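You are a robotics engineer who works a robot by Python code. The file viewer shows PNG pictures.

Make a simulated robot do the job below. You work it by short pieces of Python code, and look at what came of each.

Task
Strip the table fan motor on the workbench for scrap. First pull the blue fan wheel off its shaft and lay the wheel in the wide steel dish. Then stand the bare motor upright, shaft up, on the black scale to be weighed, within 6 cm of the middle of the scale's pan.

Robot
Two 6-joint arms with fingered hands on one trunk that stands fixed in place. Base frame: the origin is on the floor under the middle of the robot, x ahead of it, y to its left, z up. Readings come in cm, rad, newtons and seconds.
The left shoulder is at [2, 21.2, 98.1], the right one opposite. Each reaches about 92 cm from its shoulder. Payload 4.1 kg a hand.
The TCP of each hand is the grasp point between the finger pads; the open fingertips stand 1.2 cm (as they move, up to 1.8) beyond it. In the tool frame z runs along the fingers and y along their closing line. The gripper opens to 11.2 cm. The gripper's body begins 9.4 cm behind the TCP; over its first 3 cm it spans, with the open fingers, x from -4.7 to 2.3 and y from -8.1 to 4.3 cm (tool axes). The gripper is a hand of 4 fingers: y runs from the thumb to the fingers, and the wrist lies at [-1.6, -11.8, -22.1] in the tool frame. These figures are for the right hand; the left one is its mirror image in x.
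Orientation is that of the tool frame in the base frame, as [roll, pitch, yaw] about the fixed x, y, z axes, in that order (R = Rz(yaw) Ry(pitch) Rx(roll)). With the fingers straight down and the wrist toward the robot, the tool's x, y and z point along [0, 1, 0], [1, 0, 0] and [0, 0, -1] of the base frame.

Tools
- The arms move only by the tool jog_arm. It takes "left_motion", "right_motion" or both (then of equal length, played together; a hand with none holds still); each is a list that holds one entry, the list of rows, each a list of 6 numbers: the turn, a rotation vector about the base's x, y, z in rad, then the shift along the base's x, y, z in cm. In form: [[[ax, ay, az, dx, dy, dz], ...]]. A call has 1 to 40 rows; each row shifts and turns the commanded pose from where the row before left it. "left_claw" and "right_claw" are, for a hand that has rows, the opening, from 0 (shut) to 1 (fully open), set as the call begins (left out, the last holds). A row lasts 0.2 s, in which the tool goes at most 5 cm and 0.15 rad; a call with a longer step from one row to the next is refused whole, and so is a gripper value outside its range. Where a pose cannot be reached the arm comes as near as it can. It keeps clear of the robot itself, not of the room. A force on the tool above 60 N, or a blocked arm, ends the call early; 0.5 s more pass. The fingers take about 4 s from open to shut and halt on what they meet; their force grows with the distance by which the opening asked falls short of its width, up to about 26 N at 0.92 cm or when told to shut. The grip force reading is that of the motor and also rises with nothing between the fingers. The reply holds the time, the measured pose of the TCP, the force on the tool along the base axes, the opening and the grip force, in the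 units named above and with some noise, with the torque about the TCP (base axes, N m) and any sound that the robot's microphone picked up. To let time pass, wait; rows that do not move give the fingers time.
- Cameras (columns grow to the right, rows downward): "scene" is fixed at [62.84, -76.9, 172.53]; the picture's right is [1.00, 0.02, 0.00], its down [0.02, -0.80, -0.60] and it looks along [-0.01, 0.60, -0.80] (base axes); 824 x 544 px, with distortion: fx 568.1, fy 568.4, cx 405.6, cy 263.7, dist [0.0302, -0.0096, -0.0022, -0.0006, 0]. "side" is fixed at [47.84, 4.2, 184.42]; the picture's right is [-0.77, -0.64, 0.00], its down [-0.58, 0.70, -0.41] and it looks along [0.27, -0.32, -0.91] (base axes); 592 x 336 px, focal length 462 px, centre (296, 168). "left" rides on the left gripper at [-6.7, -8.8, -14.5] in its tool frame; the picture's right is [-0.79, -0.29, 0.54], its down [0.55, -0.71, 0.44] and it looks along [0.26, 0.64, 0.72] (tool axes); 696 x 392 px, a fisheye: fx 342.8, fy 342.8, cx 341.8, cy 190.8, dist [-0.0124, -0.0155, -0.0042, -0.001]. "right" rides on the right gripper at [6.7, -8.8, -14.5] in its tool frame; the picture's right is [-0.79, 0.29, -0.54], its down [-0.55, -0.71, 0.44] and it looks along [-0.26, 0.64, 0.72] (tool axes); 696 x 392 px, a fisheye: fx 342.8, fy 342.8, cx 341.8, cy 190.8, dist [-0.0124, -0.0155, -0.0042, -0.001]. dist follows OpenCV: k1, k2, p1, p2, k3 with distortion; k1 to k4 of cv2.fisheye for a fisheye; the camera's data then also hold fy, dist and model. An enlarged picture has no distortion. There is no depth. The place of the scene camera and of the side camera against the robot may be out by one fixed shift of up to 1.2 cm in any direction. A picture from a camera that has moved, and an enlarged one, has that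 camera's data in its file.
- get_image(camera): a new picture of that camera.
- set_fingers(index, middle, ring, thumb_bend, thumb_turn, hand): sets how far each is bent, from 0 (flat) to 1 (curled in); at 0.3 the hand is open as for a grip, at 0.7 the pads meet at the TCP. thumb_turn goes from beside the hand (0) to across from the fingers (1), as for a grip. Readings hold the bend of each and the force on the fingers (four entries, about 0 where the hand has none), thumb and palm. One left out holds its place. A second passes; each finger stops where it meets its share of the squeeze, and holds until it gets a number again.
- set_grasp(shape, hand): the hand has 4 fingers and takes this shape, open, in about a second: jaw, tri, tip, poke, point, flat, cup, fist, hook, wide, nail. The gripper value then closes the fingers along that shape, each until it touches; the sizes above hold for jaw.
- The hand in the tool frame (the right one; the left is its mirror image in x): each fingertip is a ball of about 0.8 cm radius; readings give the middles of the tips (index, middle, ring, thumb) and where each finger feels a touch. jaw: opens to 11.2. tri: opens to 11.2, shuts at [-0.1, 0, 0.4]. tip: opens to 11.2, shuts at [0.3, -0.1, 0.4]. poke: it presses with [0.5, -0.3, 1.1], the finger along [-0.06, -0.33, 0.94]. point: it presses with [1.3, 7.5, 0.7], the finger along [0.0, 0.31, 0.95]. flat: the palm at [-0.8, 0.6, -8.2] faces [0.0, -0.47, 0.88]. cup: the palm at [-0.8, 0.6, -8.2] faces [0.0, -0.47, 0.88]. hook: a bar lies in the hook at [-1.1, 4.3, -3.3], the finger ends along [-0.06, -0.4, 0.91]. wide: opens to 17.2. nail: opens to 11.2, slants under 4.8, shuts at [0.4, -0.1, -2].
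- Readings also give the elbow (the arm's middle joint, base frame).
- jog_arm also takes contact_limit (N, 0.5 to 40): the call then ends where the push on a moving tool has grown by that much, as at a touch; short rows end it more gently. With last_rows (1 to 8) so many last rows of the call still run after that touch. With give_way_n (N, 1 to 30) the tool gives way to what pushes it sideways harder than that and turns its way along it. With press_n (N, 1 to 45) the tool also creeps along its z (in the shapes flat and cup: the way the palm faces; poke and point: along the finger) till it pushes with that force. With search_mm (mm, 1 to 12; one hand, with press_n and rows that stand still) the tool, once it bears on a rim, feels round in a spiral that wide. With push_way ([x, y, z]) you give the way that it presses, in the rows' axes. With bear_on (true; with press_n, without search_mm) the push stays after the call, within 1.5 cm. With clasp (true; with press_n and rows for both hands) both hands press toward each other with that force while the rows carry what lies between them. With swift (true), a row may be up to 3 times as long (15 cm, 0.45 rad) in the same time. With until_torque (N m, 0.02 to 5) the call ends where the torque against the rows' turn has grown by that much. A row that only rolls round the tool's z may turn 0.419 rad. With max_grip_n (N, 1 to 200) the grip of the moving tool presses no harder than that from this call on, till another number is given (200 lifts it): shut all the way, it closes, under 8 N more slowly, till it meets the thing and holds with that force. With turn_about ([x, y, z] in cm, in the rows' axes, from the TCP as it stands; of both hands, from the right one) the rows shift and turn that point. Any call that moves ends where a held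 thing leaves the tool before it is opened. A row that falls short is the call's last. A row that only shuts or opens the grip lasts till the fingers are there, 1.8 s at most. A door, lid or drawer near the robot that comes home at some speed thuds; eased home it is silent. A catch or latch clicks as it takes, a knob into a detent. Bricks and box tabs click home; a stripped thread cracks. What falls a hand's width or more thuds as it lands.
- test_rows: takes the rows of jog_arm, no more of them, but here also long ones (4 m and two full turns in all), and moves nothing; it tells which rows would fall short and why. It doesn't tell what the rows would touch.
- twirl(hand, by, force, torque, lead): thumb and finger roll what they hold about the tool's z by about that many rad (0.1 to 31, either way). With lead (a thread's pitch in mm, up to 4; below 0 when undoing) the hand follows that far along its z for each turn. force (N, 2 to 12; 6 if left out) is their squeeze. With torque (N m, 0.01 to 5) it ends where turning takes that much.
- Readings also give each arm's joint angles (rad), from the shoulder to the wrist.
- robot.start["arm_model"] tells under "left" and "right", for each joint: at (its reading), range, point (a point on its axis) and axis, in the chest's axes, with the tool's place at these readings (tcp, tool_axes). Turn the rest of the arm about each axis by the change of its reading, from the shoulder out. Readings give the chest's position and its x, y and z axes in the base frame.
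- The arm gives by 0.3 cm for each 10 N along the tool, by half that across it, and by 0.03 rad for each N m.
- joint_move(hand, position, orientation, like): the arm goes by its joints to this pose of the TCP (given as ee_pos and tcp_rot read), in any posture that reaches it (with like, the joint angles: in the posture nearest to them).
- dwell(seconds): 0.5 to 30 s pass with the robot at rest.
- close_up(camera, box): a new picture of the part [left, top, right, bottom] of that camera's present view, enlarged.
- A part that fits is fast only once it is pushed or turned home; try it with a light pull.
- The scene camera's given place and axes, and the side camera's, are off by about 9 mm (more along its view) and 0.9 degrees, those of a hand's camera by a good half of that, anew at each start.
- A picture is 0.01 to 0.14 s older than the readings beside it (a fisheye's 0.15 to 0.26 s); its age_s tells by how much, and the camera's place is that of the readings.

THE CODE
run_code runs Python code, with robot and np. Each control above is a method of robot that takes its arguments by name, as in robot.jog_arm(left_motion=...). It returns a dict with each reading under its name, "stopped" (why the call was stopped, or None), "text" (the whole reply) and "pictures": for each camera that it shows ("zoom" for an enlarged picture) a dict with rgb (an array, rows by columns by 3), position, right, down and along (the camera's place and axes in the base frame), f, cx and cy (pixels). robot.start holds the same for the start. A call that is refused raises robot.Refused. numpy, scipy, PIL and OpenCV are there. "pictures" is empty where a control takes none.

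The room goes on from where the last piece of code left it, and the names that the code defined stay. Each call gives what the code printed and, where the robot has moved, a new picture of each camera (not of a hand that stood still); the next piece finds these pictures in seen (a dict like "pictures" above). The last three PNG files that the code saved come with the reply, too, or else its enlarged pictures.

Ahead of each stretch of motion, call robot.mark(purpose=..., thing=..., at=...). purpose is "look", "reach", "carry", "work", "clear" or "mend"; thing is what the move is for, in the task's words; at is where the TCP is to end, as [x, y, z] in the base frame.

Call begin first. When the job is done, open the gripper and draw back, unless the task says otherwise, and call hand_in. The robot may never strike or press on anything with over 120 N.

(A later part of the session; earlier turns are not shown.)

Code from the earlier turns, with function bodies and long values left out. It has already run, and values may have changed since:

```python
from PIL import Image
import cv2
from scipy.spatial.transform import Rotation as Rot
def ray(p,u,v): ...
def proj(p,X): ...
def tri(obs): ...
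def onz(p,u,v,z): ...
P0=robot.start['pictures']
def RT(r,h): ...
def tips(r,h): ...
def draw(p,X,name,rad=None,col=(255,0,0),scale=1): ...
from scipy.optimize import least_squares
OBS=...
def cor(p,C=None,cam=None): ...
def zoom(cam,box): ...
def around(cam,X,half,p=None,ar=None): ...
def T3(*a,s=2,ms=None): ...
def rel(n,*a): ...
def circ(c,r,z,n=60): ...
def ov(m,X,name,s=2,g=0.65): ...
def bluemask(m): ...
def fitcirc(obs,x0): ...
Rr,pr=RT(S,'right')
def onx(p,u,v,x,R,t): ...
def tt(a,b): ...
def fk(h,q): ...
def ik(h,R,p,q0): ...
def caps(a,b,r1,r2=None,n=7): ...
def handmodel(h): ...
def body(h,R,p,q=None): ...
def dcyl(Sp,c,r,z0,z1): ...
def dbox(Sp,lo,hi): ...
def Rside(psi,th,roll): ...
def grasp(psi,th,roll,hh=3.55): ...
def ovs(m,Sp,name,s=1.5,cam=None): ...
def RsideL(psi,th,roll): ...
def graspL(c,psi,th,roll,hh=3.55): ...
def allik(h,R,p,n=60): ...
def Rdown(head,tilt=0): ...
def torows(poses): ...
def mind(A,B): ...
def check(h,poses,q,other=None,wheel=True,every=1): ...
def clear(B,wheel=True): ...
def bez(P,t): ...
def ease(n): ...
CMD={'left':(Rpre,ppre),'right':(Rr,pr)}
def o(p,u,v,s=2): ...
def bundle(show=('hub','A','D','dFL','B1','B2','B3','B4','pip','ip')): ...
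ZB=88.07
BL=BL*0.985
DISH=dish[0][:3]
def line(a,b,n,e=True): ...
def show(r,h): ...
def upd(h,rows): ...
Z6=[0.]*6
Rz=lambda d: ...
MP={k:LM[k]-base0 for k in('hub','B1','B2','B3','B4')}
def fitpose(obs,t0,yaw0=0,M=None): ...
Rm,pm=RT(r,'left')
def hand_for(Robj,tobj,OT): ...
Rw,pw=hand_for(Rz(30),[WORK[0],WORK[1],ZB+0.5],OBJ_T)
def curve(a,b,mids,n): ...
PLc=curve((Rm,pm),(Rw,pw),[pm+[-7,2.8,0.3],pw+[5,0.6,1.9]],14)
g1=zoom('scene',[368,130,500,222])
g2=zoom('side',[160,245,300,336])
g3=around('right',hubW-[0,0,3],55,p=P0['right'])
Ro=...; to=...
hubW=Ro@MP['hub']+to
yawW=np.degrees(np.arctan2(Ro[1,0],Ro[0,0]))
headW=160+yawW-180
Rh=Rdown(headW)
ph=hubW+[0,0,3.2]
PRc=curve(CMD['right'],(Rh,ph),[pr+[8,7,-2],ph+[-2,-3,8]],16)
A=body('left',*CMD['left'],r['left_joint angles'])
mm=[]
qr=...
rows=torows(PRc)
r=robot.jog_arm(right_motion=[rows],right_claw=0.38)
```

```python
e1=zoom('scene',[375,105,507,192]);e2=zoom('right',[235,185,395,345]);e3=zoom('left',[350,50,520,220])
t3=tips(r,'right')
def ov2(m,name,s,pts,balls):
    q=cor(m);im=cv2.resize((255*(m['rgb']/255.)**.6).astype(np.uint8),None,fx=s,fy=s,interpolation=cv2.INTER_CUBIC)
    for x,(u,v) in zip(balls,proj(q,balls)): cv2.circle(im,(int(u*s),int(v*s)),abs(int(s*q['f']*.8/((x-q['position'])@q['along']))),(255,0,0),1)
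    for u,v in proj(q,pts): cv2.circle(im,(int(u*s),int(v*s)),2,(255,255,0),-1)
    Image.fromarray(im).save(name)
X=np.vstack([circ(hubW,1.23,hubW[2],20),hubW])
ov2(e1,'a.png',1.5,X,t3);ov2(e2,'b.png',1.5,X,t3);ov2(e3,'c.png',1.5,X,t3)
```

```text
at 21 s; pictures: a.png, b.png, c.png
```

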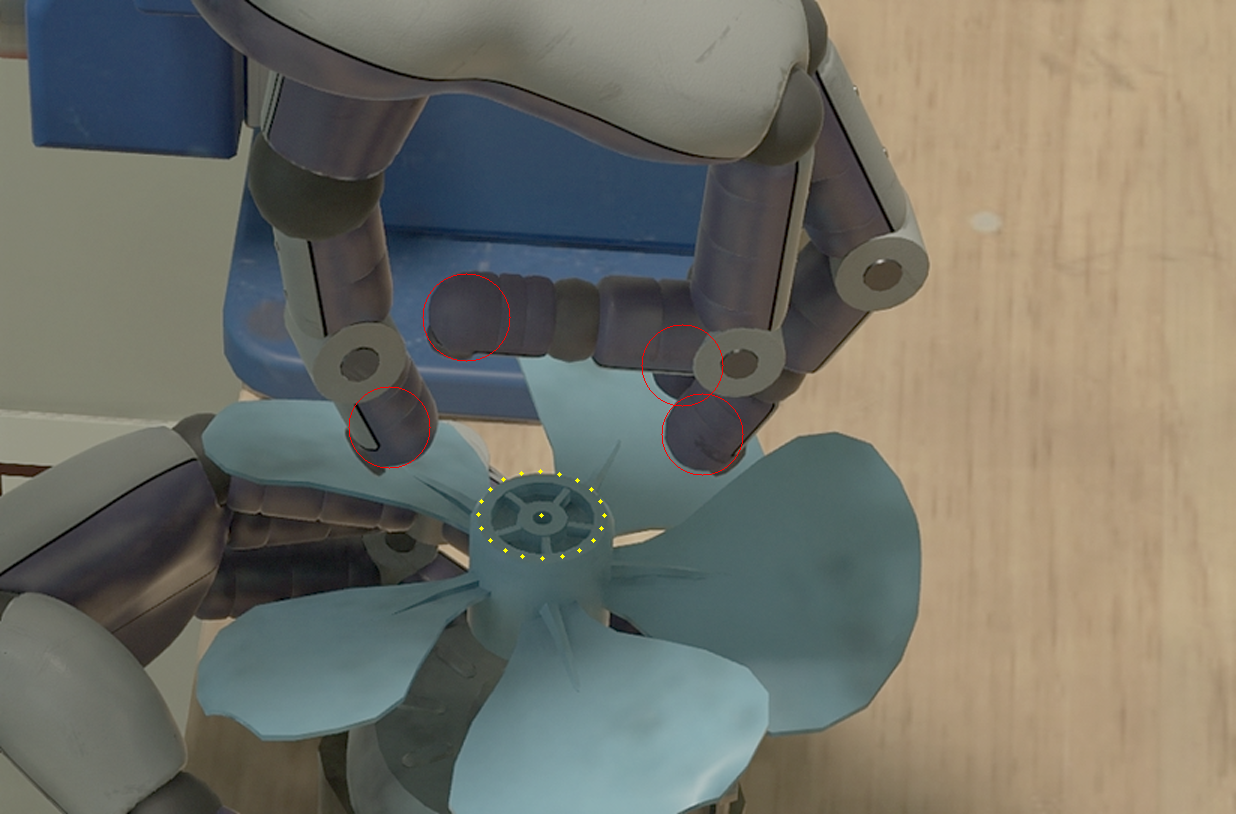

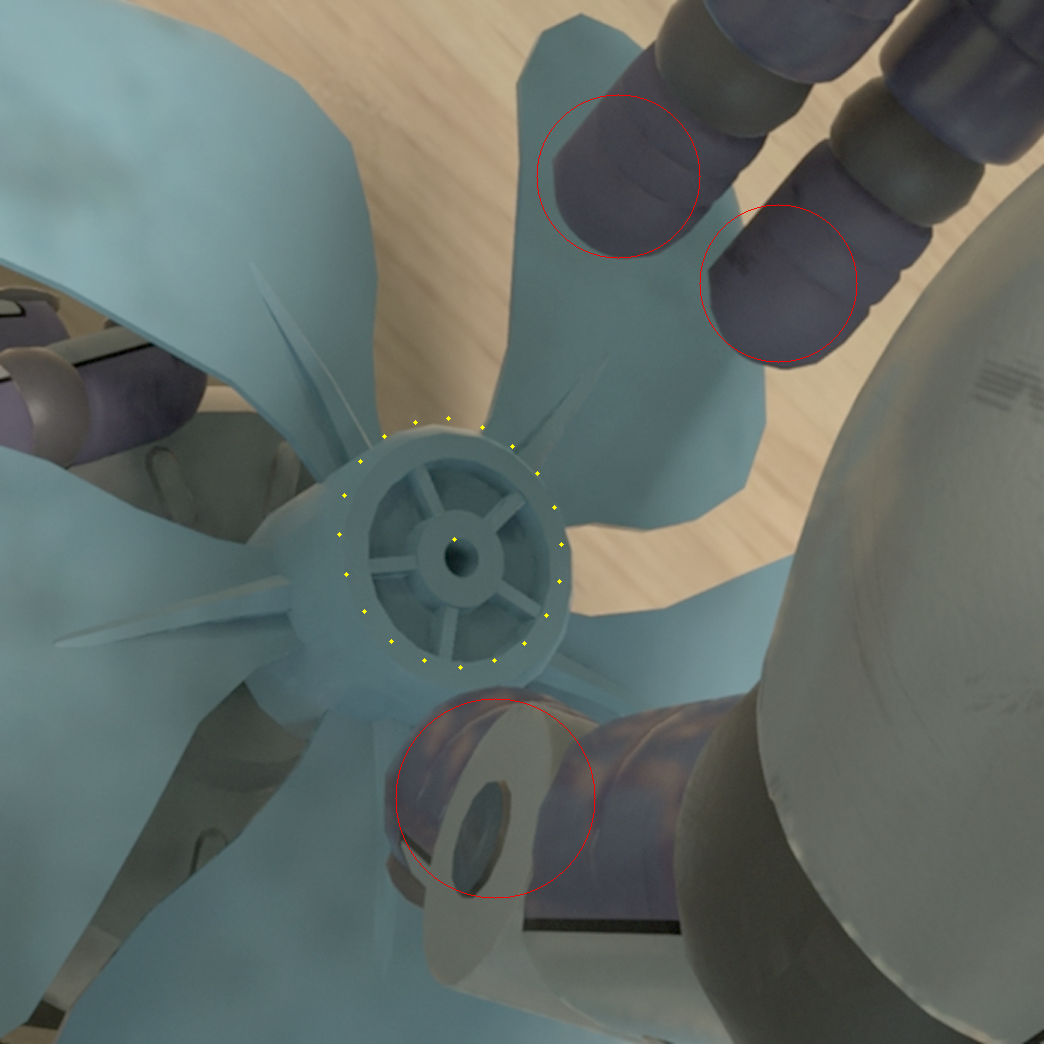

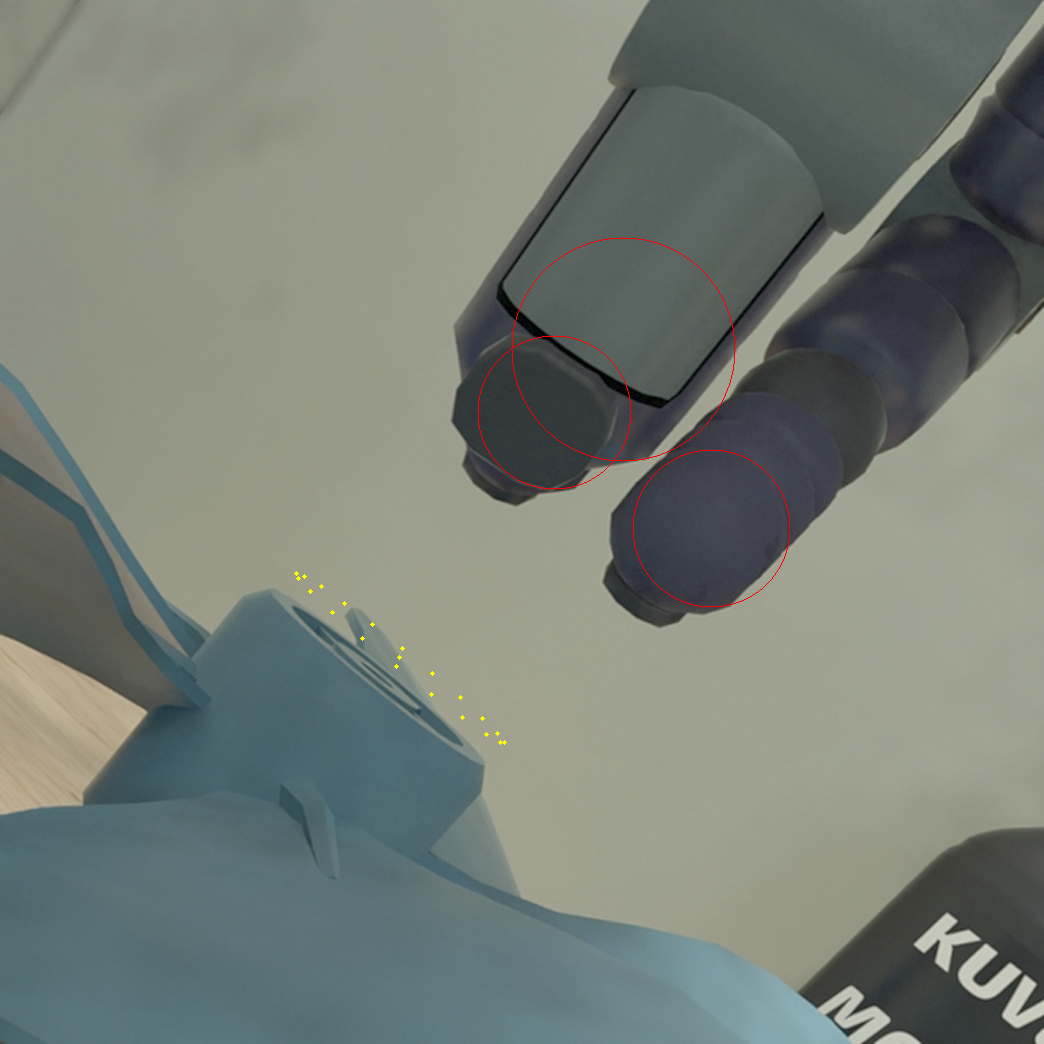

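```python
d=np.array([66.22,2.15])-np.array(r['right_ee_pos'][:2])
rows=[[0,0,0,d[0]/4,d[1]/4,-.5]]*4+[[0,0,0,0,0,-.4],[0,0,0,0,0,-.3]]+[[0,0,0,0,0,-.15]]*8
r=robot.jog_arm(right_motion=[rows],right_claw=0.34,contact_limit=4);show(r,'both');print(tips(r,'right')-hubW)
e1=zoom('scene',[375,115,507,202]);e2=zoom('right',[235,185,395,345]);e3=zoom('left',[340,70,500,230])
for i,m in enumerate((e1,e2,e3)): Image.fromarray(m['rgb']).point(lambda x:255*(x/255)**0.6).save('abc'[i]+'.png')
```

```text
t 24.1 stopped stopped in row 11 (right hand): the force on the tool changed by as much as was asked; the commanded pose now lies on the row's line, as far along as the tool got
left_ee_pos: [66.12, 1.54, 92.58]
left_tcp_rot: [2.561, 1.298, 2.167]
left_force: [-0.3, -0.8, -6.5]
left_torque: [0.11, 0.08, 0.02]
left_grip_width: 8.08
left_finger_force: 26.1
left_shape: jaw
left_bend: [0.44, 0.38, 0.41, 0.44, 0.99]
left_finger forces: [10.9, 12.7, 7.4, 0.0, 22.1, 0.0]
left_fingertips: [[-0.95, 4.21, 0.48], [1.17, 5.31, 0.53], [3.34, 4.83, 0.07], [-0.01, -4.68, 0.43]]
left_touch: [[-0.54, 4.2, 0.33], [0.94, 4.81, 0.38], [2.98, 4.47, 0.07], [0.15, -4.07, 0.39]]
left_joint angles: [-0.553, 1.052, 0.0, 1.712, 0.867, -1.323, 0.691]
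left_elbow: [31.29, 9.67, 118.62]
right_ee_pos: [66.19, 2.27, 99.91]
right_tcp_rot: [3.133, -0.002, 1.724]
right_force: [-0.9, -0.2, 2.9]
right_torque: [-0.02, -0.03, -0.01]
right_grip_width: 3.82
right_finger_force: 0.0
right_shape: tri
right_bend: [0.57, 0.57, 0.94, 0.56, 1.0]
right_finger forces: [0.1, 2.3, 0.0, 0.1, 0.0, 0.0]
right_fingertips: [[0.81, 2.65, 0.35], [-1.08, 2.58, 0.41], [-2.71, -2.04, -4.54], [0.03, -2.8, 0.37]]
right_touch: [-, [-0.58, 2.81, 1.24], -, -]
right_joint angles: [-0.548, 0.853, 0.0, 1.21, -0.764, 0.744, 0.764]
right_elbow: [27.82, -13.71, 123.89]
right joints allow a turn about the tool's z of: [0.698, -0.873]
stopped in row 11 (right hand): the force on the tool changed by as much as was asked; the commanded pose now lies on the row's line, as far along as the tool got
[[ 2.324  1.374  0.085]
 [ 2.543 -0.504  0.021]
 [-1.814 -2.836  4.928]
 [-2.943 -0.228  0.017]]
at 24 s; pictures: scene, right, side, a.png, b.png, c.png
```

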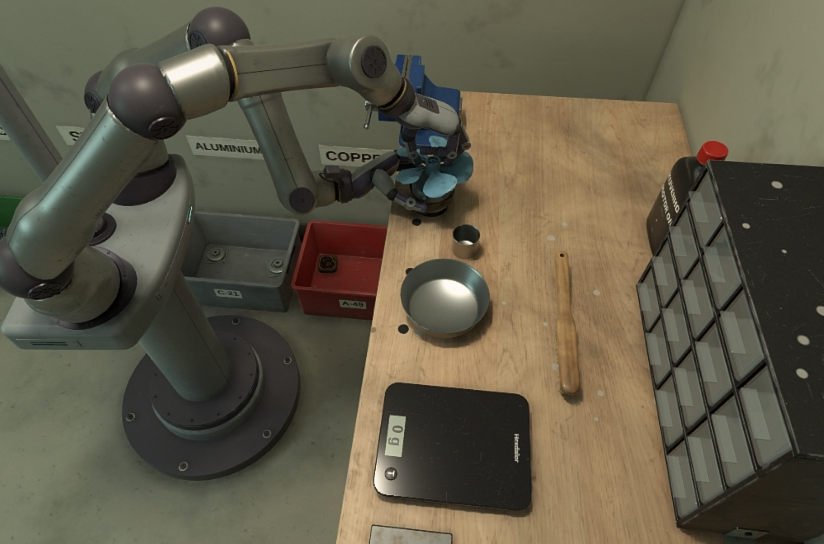

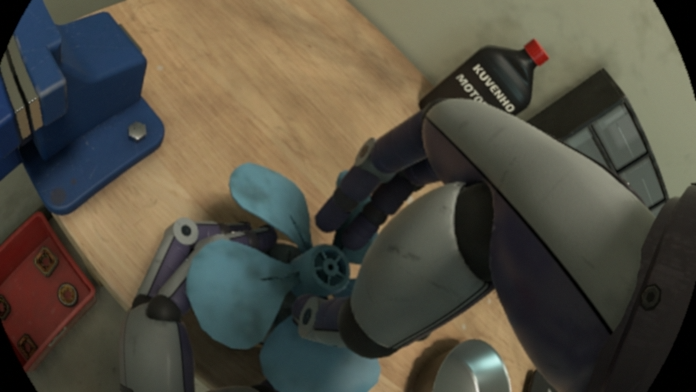

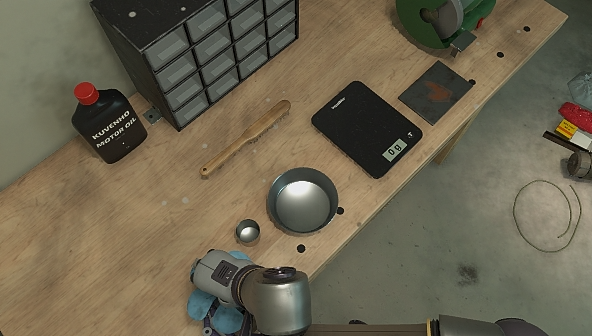

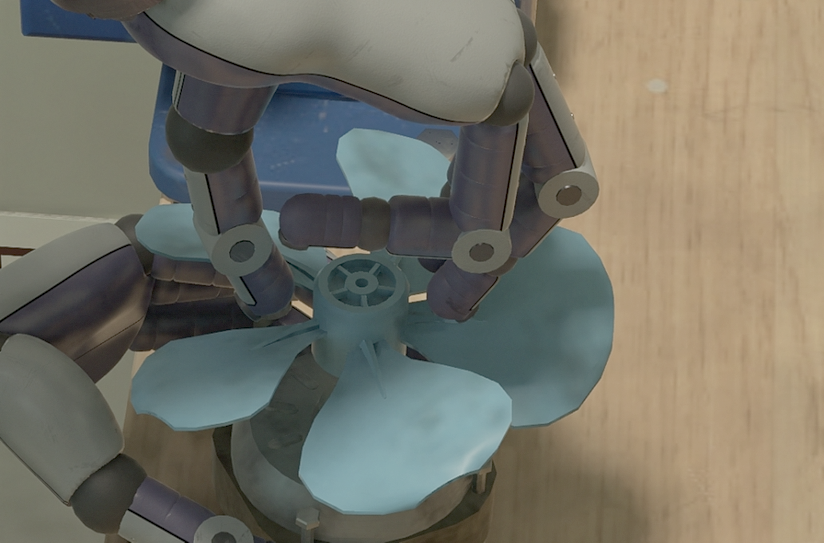

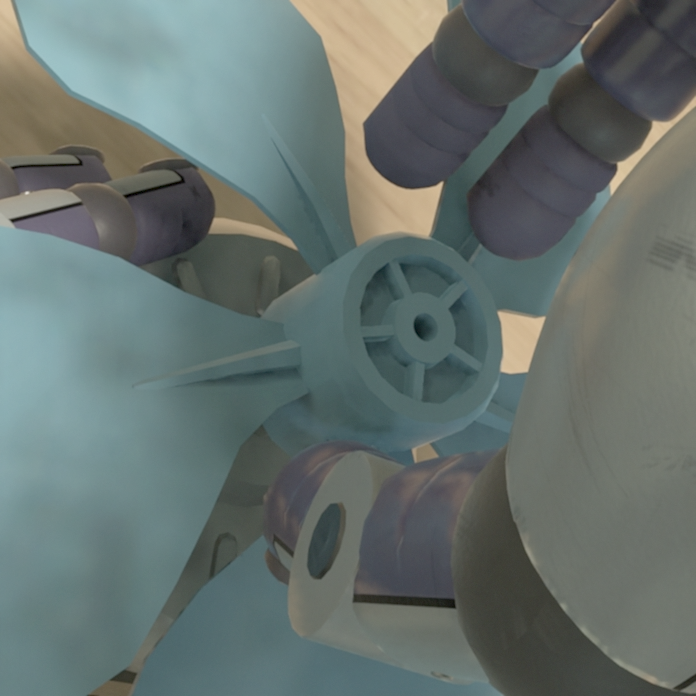

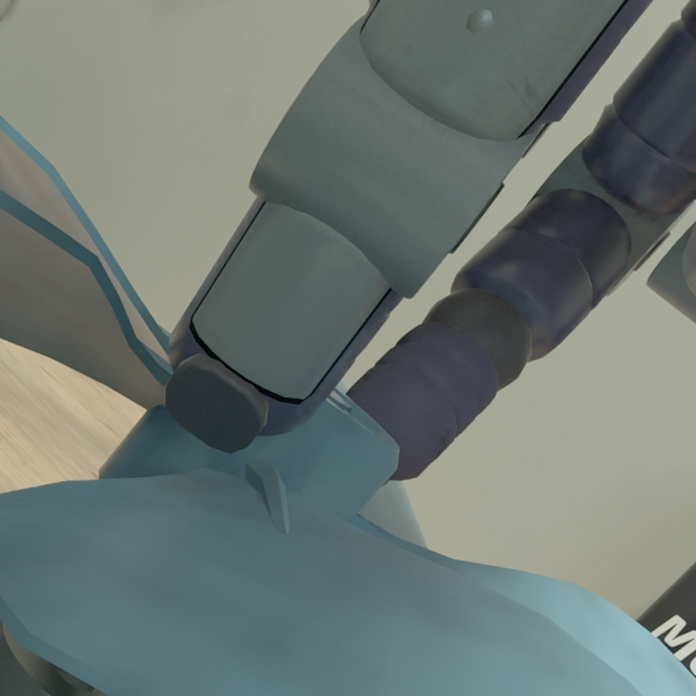

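```python
hubW=np.array([66.32,2.08,99.46])
def pol(a,rr,z): return hubW+[rr*np.cos(np.radians(a)),rr*np.sin(np.radians(a)),z]
Rn,pn=RT(r,'right');CMD['right']=(Rn,pn)
def res(x):
    R=Rot.from_rotvec(x[:3]).as_matrix()@Rn;p=x[3:6];yi,ym=x[6:8]
    I=R@[.76,yi,.38]+p;M=R@[-1.08,ym,.41]+p;T=R@[0,-(yi+ym)/2-.08,.37]+p
    return np.r_[I-pol(35,2.15,-.55),T-pol(179.5,2.15,-.55),np.hypot(*(M-hubW)[:2])-2.15,M[2]-hubW[2]+.08]
s=least_squares(res,np.r_[0,0,0,pn,2,2]);Rt=Rot.from_rotvec(s.x[:3]).as_matrix()@Rn;pt=s.x[3:6]
print(s.x,s.cost,np.degrees(s.x[:3]),Rt)
M=Rt@[-1.08,s.x[7],.41]+pt-hubW;print(np.degrees(np.arctan2(M[1],M[0])))
A=body('left',*CMD['left'],r['left_joint angles'])
for dz in (0,5):
    q,e=ik('right',Rt,pt+[0,0,dz],r['right_joint angles']);print(q,e,mind(A,body('right',Rt,pt+[0,0,dz],q)))
q,e=ik('right',Rt,DISH+[0,0,1],q);print(q,e)
```

```text
[-0.264 -0.081 -0.039 66.206  2.448 99.376  1.939  2.072] 2.895171412073945e-17 [-15.141  -4.643  -2.259] [[-0.103  0.991  0.083]
 [ 0.958  0.121 -0.259]
 [-0.267  0.053 -0.962]]
-14.030342980307296
[-0.616  0.916  0.     1.238 -1.089  0.896  0.958] 5.257248337773729e-12 (1.5, 'fore', 'fore')
[-0.649  0.922  0.     1.053 -0.975  1.014  0.787] 1.4616786616726817e-14 (3.0, 'fore', 'fore')
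[-0.146  0.674  0.     1.65  -1.444  0.495  1.033] 3.03904160011631e-14
at 24 s; pictures: none, as the robot has not moved
```

```python
rows=torows(line((Rn,pn),(Rt,pt),7))
t=robot.test_rows(right_motion=[rows+[[0,0,0,0,0,5.]]])['text'];print(t)
assert t.startswith('every row')
r=robot.jog_arm(right_motion=[rows],right_claw=0.245,contact_limit=7);show(r,'right');print(tips(r,'right')-hubW)
def look3(b1=[375,115,507,202],b2=[235,185,395,345],b3=[340,70,500,230]):
    global e1,e2,e3
    e1=zoom('scene',b1);e2=zoom('right',b2);e3=zoom('left',b3)
    for i,m in enumerate((e1,e2,e3)): Image.fromarray(m['rgb']).point(lambda x:255*(x/255)**0.6).save('abc'[i]+'.png')
look3()
```

```text
every row is in reach
right fingertips at the last pose, as now bent (base frame): [[68.7, 3.4, 103.7], [68.9, 1.6, 104.2], [64.1, 0.8, 109.2], [63.5, 2.0, 103.8]]
t 26.0 stopped None
right_ee_pos: [66.23, 2.37, 99.24]
right_tcp_rot: [3.093, 0.272, 1.686]
right_force: [0.6, -0.5, 5.5]
right_torque: [-0.04, 0.03, 0.02]
right_grip_width: 2.52
right_finger_force: 0.9
right_shape: tri
right_bend: [0.62, 0.61, 0.98, 0.61, 1.0]
right_finger forces: [1.2, 1.3, 0.0, 0.1, 2.8, 0.0]
right_fingertips: [[0.83, 1.93, 0.42], [-1.09, 2.01, 0.33], [-2.78, -2.3, -5.48], [-0.08, -2.12, 0.34]]
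right_touch: [[0.21, 2.08, 0.64], [-0.78, 1.36, 0.43], -, [0.43, -1.79, 0.37]]
right_joint angles: [-0.616, 0.92, 0.0, 1.225, -1.077, 0.899, 0.937]
right_elbow: [27.8, -10.7, 122.86]
right joints allow a turn about the tool's z of: [0.0, -0.873]
[[ 1.763  1.221 -0.757]
 [ 2.048 -0.582 -0.151]
 [-2.494 -1.234  5.692]
 [-2.155 -0.146 -0.625]]
at 26 s; pictures: scene, right, side, a.png, b.png, c.png
```

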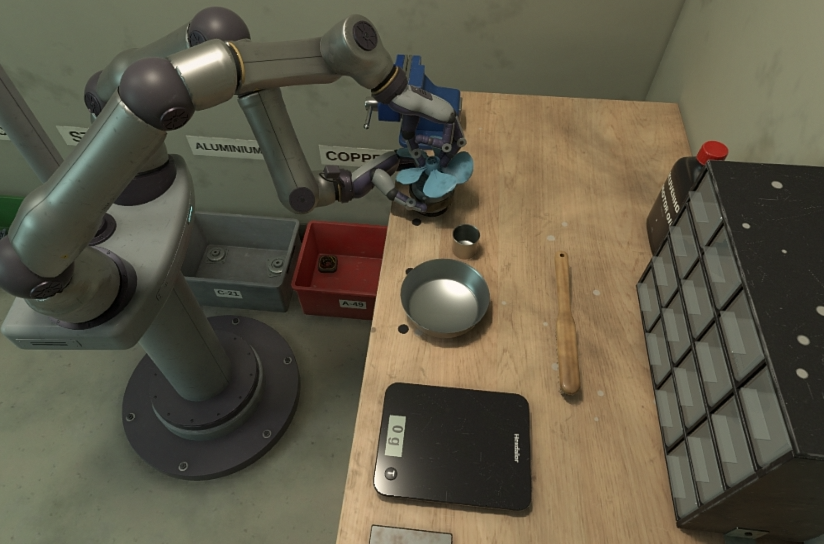

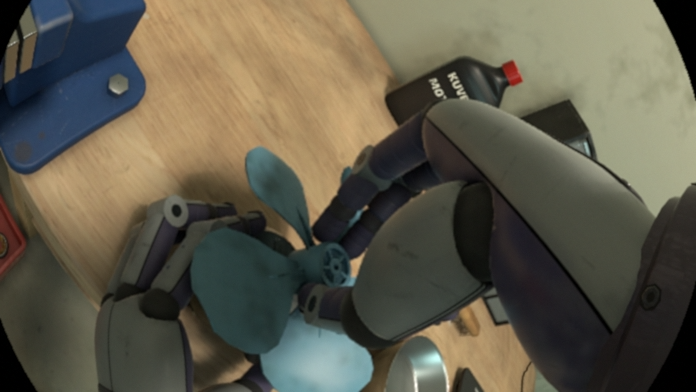

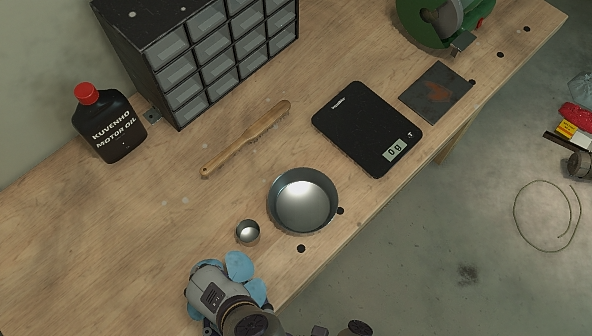

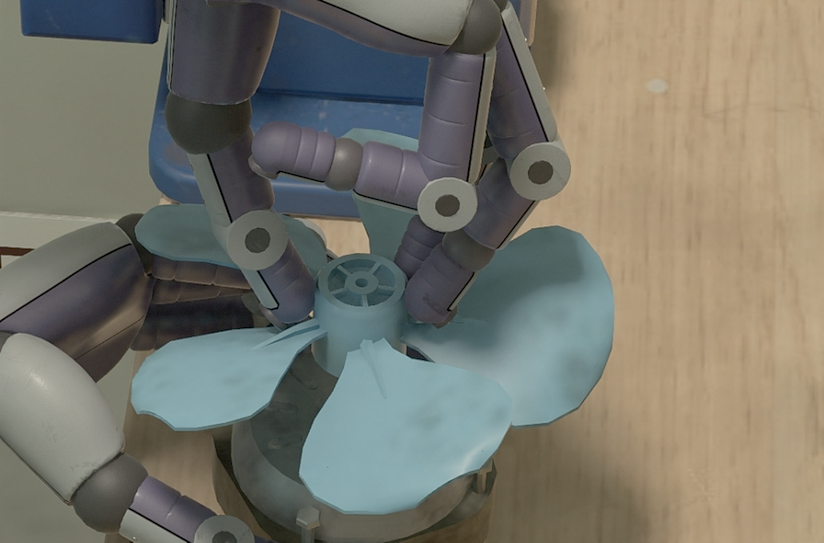

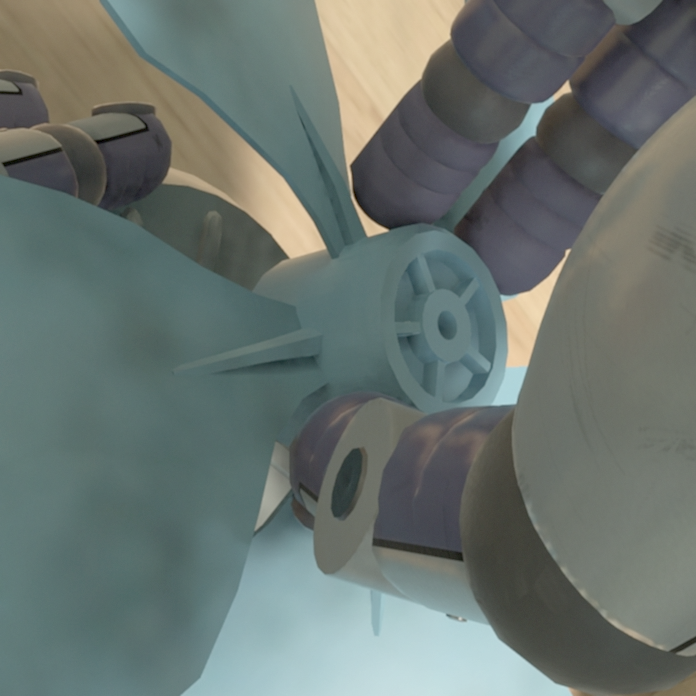

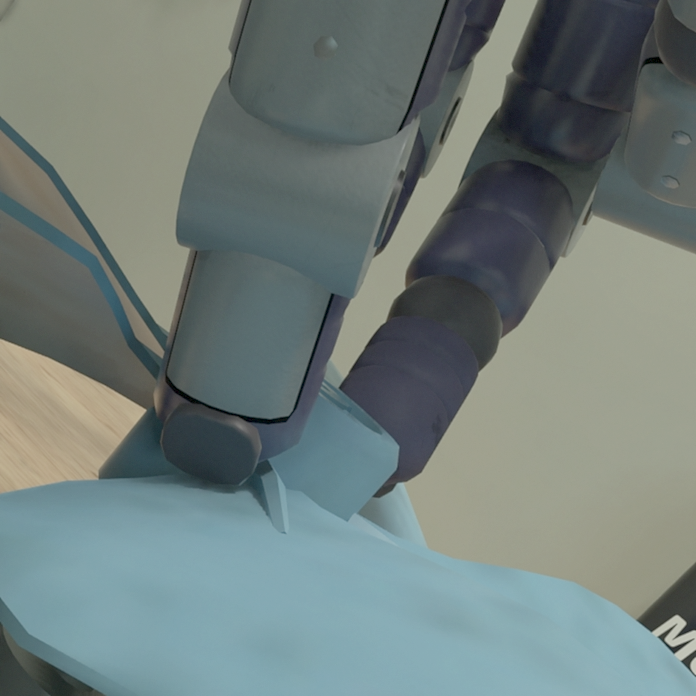

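```python
r=robot.jog_arm(right_motion=[[Z6]],right_claw=0.0);show(r,'both');print(tips(r,'right')-hubW)
look3()
```

```text
t 26.9 stopped None
left_ee_pos: [66.12, 1.56, 92.59]
left_tcp_rot: [2.567, 1.299, 2.171]
left_force: [-0.1, -0.3, -5.2]
left_mean force: [-0.1, 0.57, -5.8]
left_torque: [0.06, 0.11, -0.05]
left_grip_width: 8.09
left_finger_force: 26.2
left_shape: jaw
left_bend: [0.44, 0.38, 0.41, 0.43, 0.99]
left_finger forces: [10.4, 12.9, 6.9, 0.0, 20.2, 0.1]
left_fingertips: [[-0.95, 4.21, 0.48], [1.11, 5.29, 0.41], [3.2, 4.87, 0.07], [-0.01, -4.68, 0.43]]
left_touch: [[-0.56, 4.16, 0.28], [1.07, 4.81, 0.33], [3.07, 4.56, -0.02], [0.15, -4.04, 0.38]]
left_joint angles: [-0.552, 1.051, 0.0, 1.714, 0.866, -1.321, 0.693]
left_elbow: [30.95, 9.84, 118.37]
right_ee_pos: [66.34, 2.36, 99.26]
right_tcp_rot: [3.092, 0.273, 1.687]
right_force: [-1.8, -1.5, 5.7]
right_mean force: [-0.88, -1.48, 4.21]
right_torque: [-0.04, 0.05, 0.05]
right_grip_width: 2.28
right_finger_force: 26.2
right_shape: tri
right_bend: [0.64, 0.63, 1.0, 0.61, 1.0]
right_finger forces: [10.5, 12.5, 0.1, 0.1, 24.1, 0.0]
right_fingertips: [[0.75, 1.71, 0.26], [-1.13, 1.89, 0.4], [-2.66, -2.47, -5.97], [-0.01, -1.7, 0.16]]
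right_touch: [[0.57, 1.28, 0.4], [-0.75, 1.4, 0.34], -, [0.01, -1.28, 0.3]]
right_joint angles: [-0.614, 0.92, 0.0, 1.229, -1.079, 0.899, 0.939]
right_elbow: [28.13, -10.87, 123.01]
right joints allow a turn about the tool's z of: [0.0, -0.873]
[[ 1.651  1.15  -0.571]
 [ 2.05  -0.662 -0.19 ]
 [-2.61  -1.021  6.141]
 [-1.65   0.009 -0.432]]
at 27 s; pictures: scene, side, a.png, b.png, c.png
```

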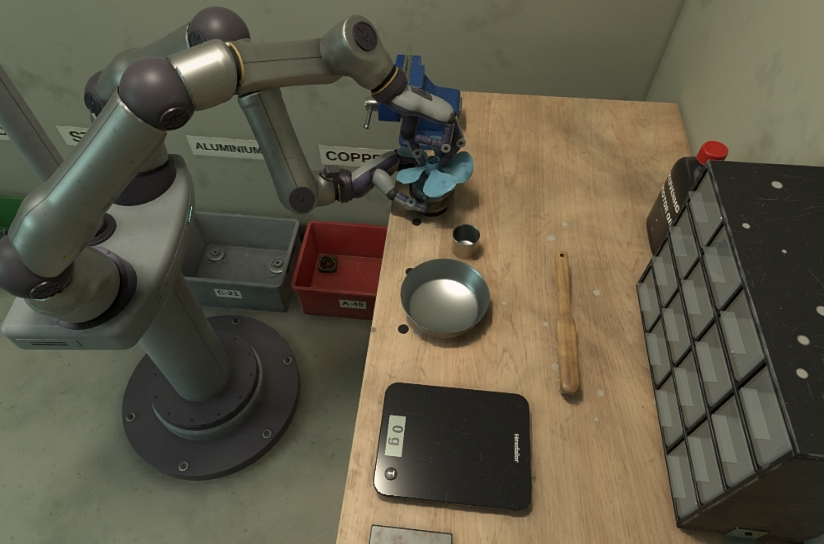

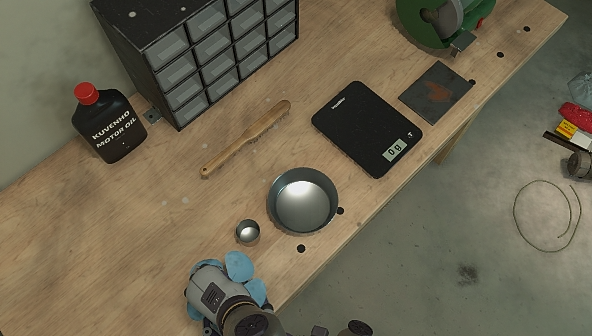

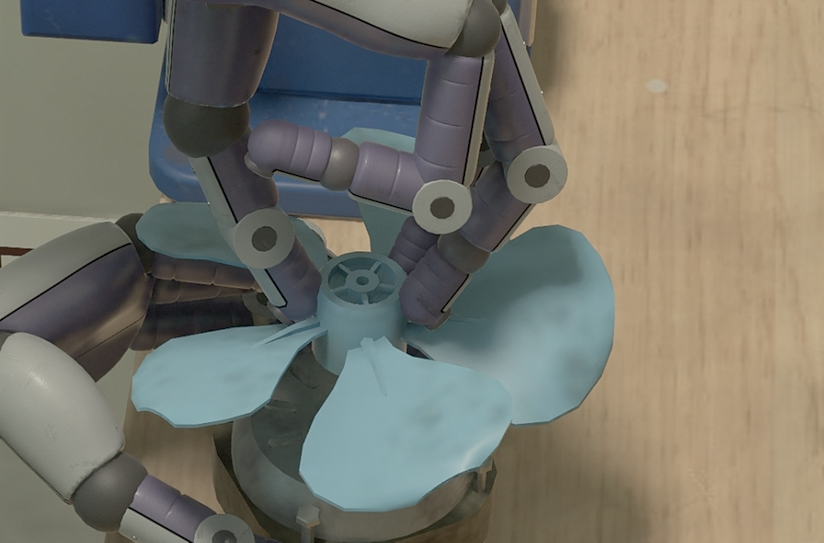

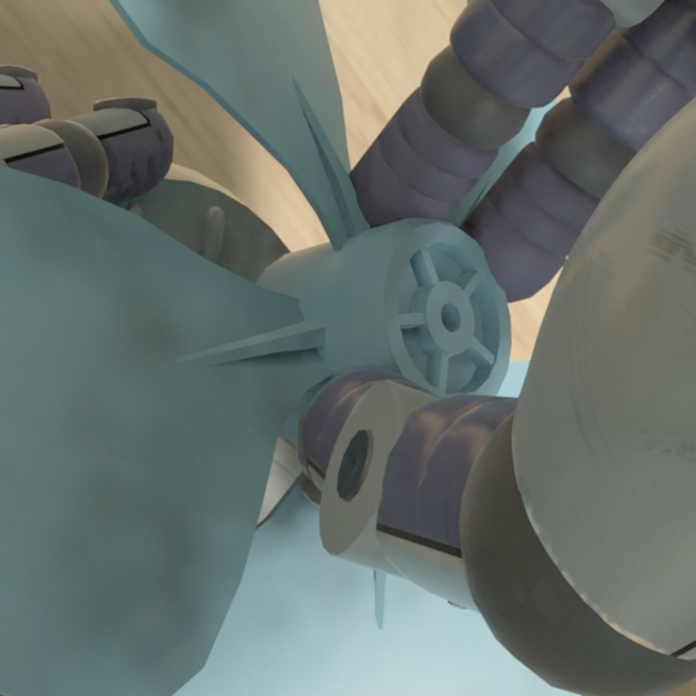

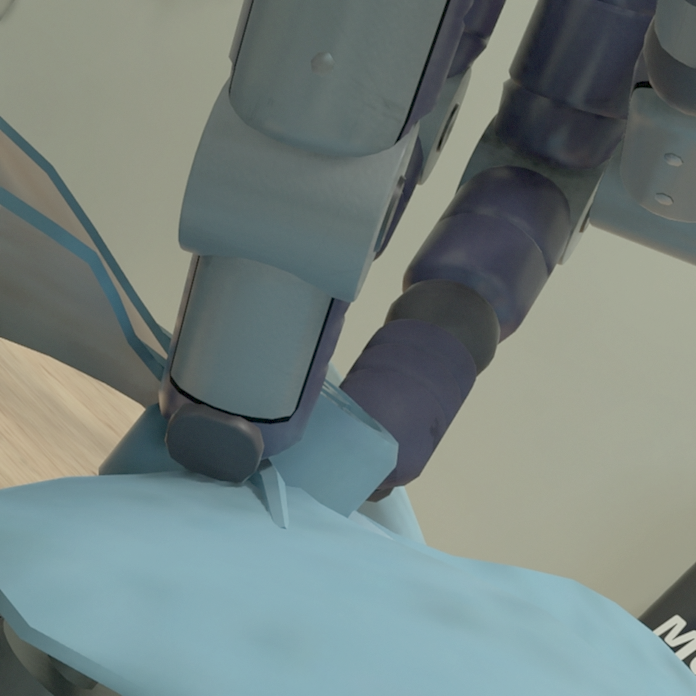

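```python
GR=RT(r,'right');WHEEL_T=(GR[0].T@Rz(yawW),GR[0].T@(hubW+[.05,0,0]-GR[1]))
robot.mark(purpose='work',thing='blue fan wheel',at=[float(x) for x in GR[1]+[0,0,4.5]])
rr_=[[0,0,0,0,0,z] for z in (.1,.15,.2,.2,.2,.2,.2,.2)]
rl_=[[0,0,0,0,0,z] for z in (-.08,-.07,-.05,0,0,0,0,0)]
r=robot.jog_arm(right_motion=[rr_],left_motion=[rl_]);show(r,'both')
if r['stopped'] is None and r['right_grip_width']>1.9 and r['right_force'][2]>-38 and r['left_grip_width']>7.6:
    rr_=[[0,0,0,0,0,z] for z in (.2,.25,.25,.3,.3,.35,.4,.4,.35,.25)]
    r=robot.jog_arm(right_motion=[rr_]);show(r,'both')
look3([365,105,517,225],[175,140,415,380],[300,40,540,280])
```

```text
t 29.0 stopped None
left_ee_pos: [65.99, 1.51, 92.55]
left_tcp_rot: [2.546, 1.297, 2.151]
left_force: [-0.2, -2.3, 0.9]
left_torque: [0.2, -0.05, -0.04]
left_grip_width: 8.09
left_finger_force: 26.3
left_shape: jaw
left_bend: [0.44, 0.38, 0.41, 0.43, 0.99]
left_finger forces: [13.1, 12.7, 6.5, 0.1, 22.3, 0.0]
left_fingertips: [[-0.95, 4.21, 0.48], [1.11, 5.29, 0.41], [3.27, 4.83, -0.01], [-0.01, -4.68, 0.43]]
left_touch: [[-0.57, 4.11, 0.24], [0.95, 4.81, 0.32], [2.89, 4.4, -0.08], [0.06, -4.1, 0.45]]
left_joint angles: [-0.552, 1.054, 0.0, 1.714, 0.862, -1.326, 0.693]
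left_elbow: [31.28, 9.43, 118.37]
right_ee_pos: [66.19, 2.39, 100.64]
right_tcp_rot: [3.095, 0.273, 1.685]
right_force: [-0.7, -0.1, -0.5]
right_torque: [0.0, 0.02, -0.03]
right_grip_width: 2.11
right_finger_force: 18.1
right_shape: tri
right_bend: [0.63, 0.63, 1.0, 0.61, 1.0]
right_finger forces: [7.6, 9.6, 0.0, 0.0, 16.3, 0.1]
right_fingertips: [[0.84, 1.78, 0.41], [-1.13, 1.89, 0.4], [-2.8, -2.42, -6.23], [0.22, -1.85, 0.15]]
right_touch: [[0.56, 1.36, 0.53], [-0.81, 1.43, 0.38], -, [0.15, -1.3, 0.27]]
right_joint angles: [-0.625, 0.918, 0.0, 1.182, -1.044, 0.929, 0.892]
right_elbow: [27.57, -10.56, 122.94]
left joints allow a turn about the tool's z of: [4.014, -0.349]
right joints allow a turn about the tool's z of: [0.175, -0.873]
heard: pop
t 31.5 stopped None
left_ee_pos: [66.0, 1.51, 92.55]
left_tcp_rot: [2.547, 1.297, 2.152]
left_force: [0.4, -2.6, 1.4]
left_torque: [0.19, 0.01, -0.07]
left_grip_width: 8.06
left_finger_force: 26.3
left_shape: jaw
left_bend: [0.44, 0.38, 0.41, 0.44, 0.99]
left_finger forces: [12.9, 12.9, 6.3, 0.0, 22.2, 0.1]
left_fingertips: [[-0.95, 4.21, 0.48], [1.15, 5.34, 0.37], [3.27, 4.83, -0.01], [-0.01, -4.68, 0.43]]
left_touch: [[-0.58, 4.25, 0.2], [1.02, 4.83, 0.36], [2.9, 4.43, -0.03], [0.06, -4.17, 0.35]]
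left_joint angles: [-0.552, 1.054, 0.0, 1.712, 0.862, -1.326, 0.691]
left_elbow: [31.28, 9.43, 118.37]
right_ee_pos: [66.21, 2.48, 103.66]
right_tcp_rot: [3.095, 0.273, 1.685]
right_force: [0.9, -0.1, -0.3]
right_torque: [-0.02, 0.0, -0.01]
right_grip_width: 2.21
right_finger_force: 17.9
right_shape: tri
right_bend: [0.63, 0.63, 1.0, 0.61, 1.0]
right_finger forces: [6.8, 10.1, 0.1, 0.1, 16.0, 0.1]
right_fingertips: [[0.79, 1.72, 0.41], [-1.13, 1.89, 0.4], [-2.8, -2.42, -6.23], [0.06, -1.88, 0.19]]
right_touch: [[0.54, 1.38, 0.5], [-0.8, 1.4, 0.43], -, [0.05, -1.28, 0.33]]
right_joint angles: [-0.644, 0.925, 0.0, 1.068, -0.976, 1.002, 0.791]
right_elbow: [27.62, -10.0, 123.01]
right joints allow a turn about the tool's z of: [0.349, -0.698]
at 31 s; pictures: scene, right, side, a.png, b.png, c.png
```

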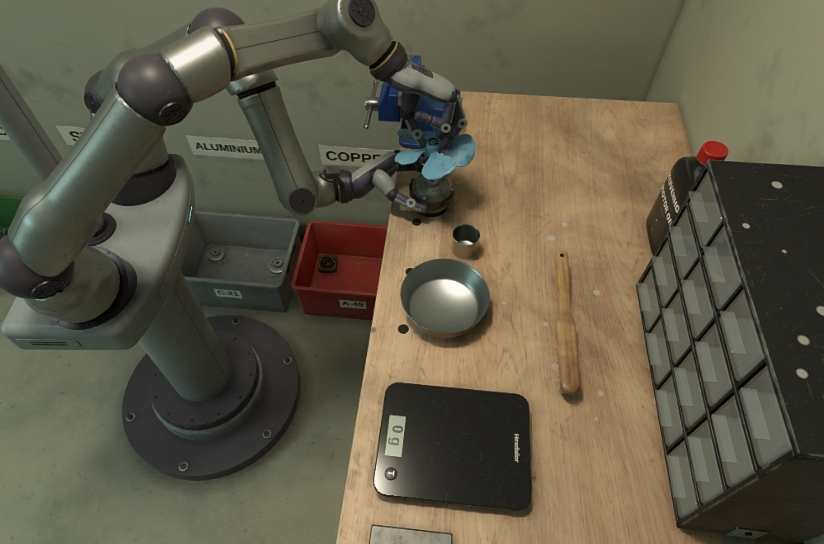

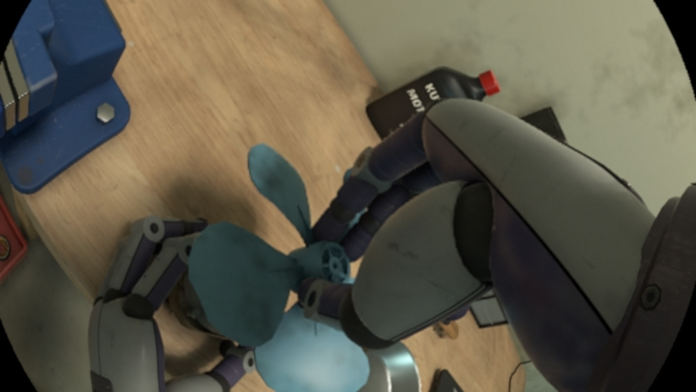

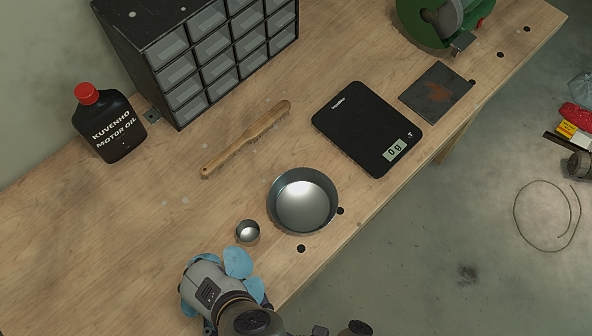

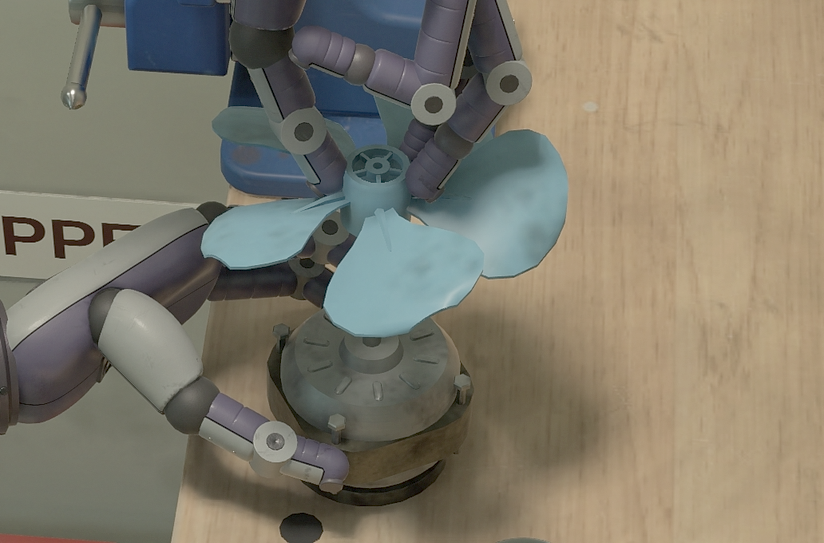

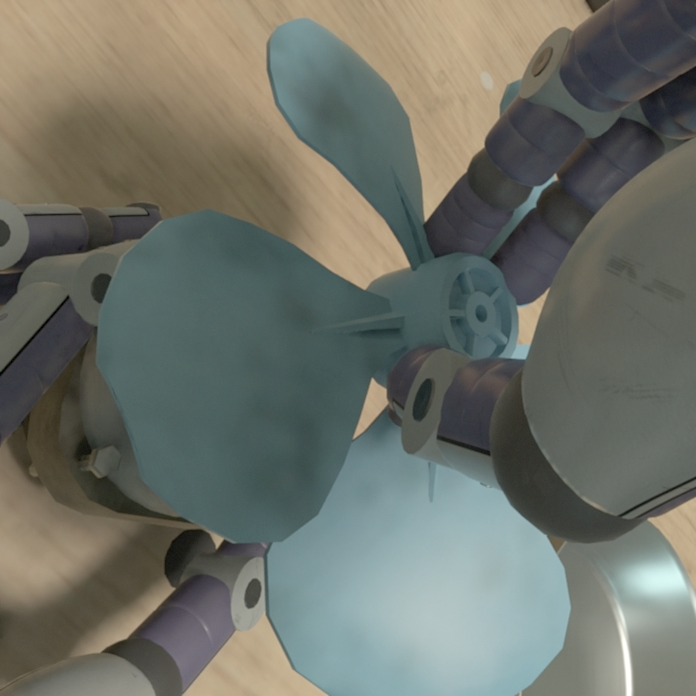

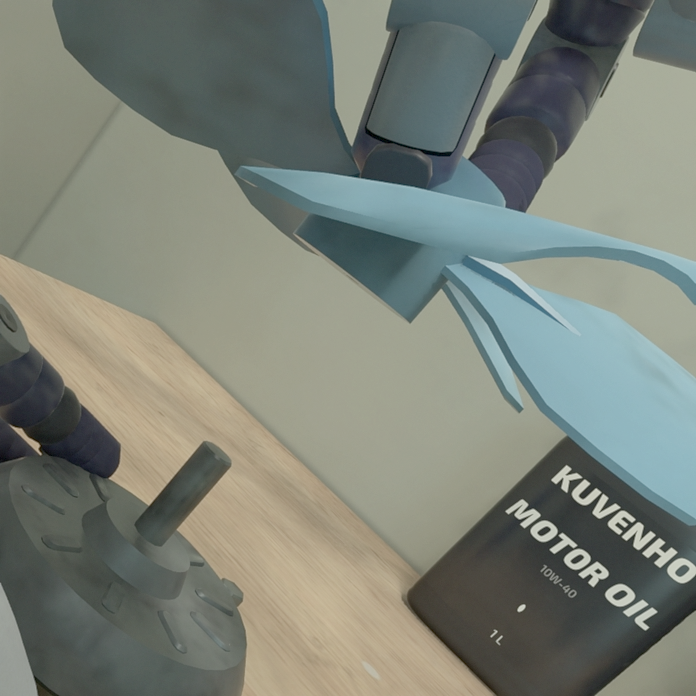

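```python
CMD['right']=RT(r,'right');CMD['left']=RT(r,'left')
WP={k:MP[k]-MP['hub'] for k in('hub','rA','rB','rC','rD','rE')}
Rwh,twh=fitpose([('hub',e1,377,165.5),('rB',e1,396,257),('rA',e1,292,223),('hub',e2,482,314),('rE',e2,316,331),('rD',e2,392,166),('rA',e2,432,502)],hubW+[0,0,4.4],29,WP)
Rn,pn=RT(r,'right');print(Rn@WHEEL_T[1]+pn)
rr=np.hypot(BL[:,0],BL[:,1]);aa=(np.degrees(np.arctan2(BL[:,1],BL[:,0]))-144)%72+144
print([(a,round(float(rr[abs(aa-a)<1.5].max()),2),round(float(BL[abs(aa-a)<1.5][rr[abs(aa-a)<1.5].argmax(),2]),1)) for a in range(150,214,4)])
E=np.vstack([BL[rr>5.8],circ([0,0],1.4,-2.7,12)])
def lowest(R,xy):
    P=E@R.T;q=np.hypot(P[:,0]+xy[0],P[:,1]+xy[1])
    f=np.interp(q,[0,5.9,6.15,7.33,7.48,7.5],[.15,.15,.4,4.17,4.17,0]);return (f-P[:,2]).max()
from scipy.optimize import minimize
for tilt in (0,4,8,12,16,20,25):
    best=[]
    for az in range(0,72,12):
        R=Rot.from_rotvec(np.radians(tilt)*np.array([-np.sin(np.radians(az)),np.cos(np.radians(az)),0])).as_matrix()
        gs=[(lowest(R,(x,y)),x,y) for x in np.arange(-1.2,1.21,.06) for y in np.arange(-1.2,1.21,.06)];z,x,y=min(gs)
        best.append((round(float(z-1.3*R[2,2]),2),az,round(float(x),2),round(float(y),2)))
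    print(tilt,sorted(best))
```

```text
base [ 66.307   2.058 103.74 ] up [-0.038 -0.037  0.999] yaw 28.4 hub [ 66.307   2.058 103.74 ] res [0.11 0.07 0.05 0.03 0.12 0.07 0.08]
[ 66.24   2.2  103.86]
[(150, 5.73, -2.6), (154, 6.22, -2.5), (158, 6.55, -2.5), (162, 6.79, -2.4), (166, 6.99, -2.4), (170, 7.1, -2.2), (174, 7.27, -1.9), (178, 7.35, -1.6), (182, 7.43, -1.3), (186, 7.48, -1.2), (190, 7.49, -0.9), (194, 7.48, -0.8), (198, 7.39, -0.7), (202, 7.26, -0.5), (206, 6.97, -0.2), (210, 6.52, -0.0)]
0 [(4.55, 0, 0.0, 0.0), (4.55, 12, 0.0, 0.0), (4.55, 24, 0.0, 0.0), (4.55, 36, 0.0, 0.0), (4.55, 48, 0.0, 0.0), (4.55, 60, 0.0, 0.0)]
4 [(4.5, 0, -0.06, 0.0), (4.52, 12, -0.06, 0.0), (4.56, 24, -0.06, 0.0), (4.56, 36, -0.06, -0.06), (4.58, 48, -0.06, -0.06), (4.6, 60, -0.06, -0.06)]
8 [(4.45, 24, -0.18, -0.12), (4.48, 12, -0.18, -0.06), (4.5, 0, -0.12, 0.0), (4.54, 48, -0.06, -0.06), (4.56, 36, -0.18, -0.18), (4.57, 60, -0.06, -0.12)]
12 [(4.29, 12, -0.36, -0.18), (4.29, 24, -0.54, -0.36), (4.41, 36, -0.42, -0.3), (4.43, 0, -0.18, -0.06), (4.55, 48, -0.24, -0.18), (4.56, 60, -0.06, -0.12)]
16 [(4.1, 12, -0.6, -0.36), (4.23, 24, -0.84, -0.54), (4.24, 0, -0.3, -0.12), (4.39, 36, -0.66, -0.48), (4.49, 48, -0.36, -0.3), (4.5, 60, 0.0, -0.12)]
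20 [(4.04, 0, -0.48, -0.24), (4.04, 12, -0.9, -0.54), (4.31, 24, -0.72, -0.48), (4.39, 60, -0.12, -0.24), (4.48, 36, -0.66, -0.48), (4.5, 48, -0.72, -0.54)]
25 [(3.87, 0, -1.2, -0.72), (4.04, 12, -0.66, -0.42), (4.22, 60, 0.12, -0.18), (4.42, 24, -0.6, -0.42), (4.59, 36, -0.48, -0.36), (4.61, 48, -0.36, -0.3)]
at 31 s; pictures: none, as the robot has not moved
```

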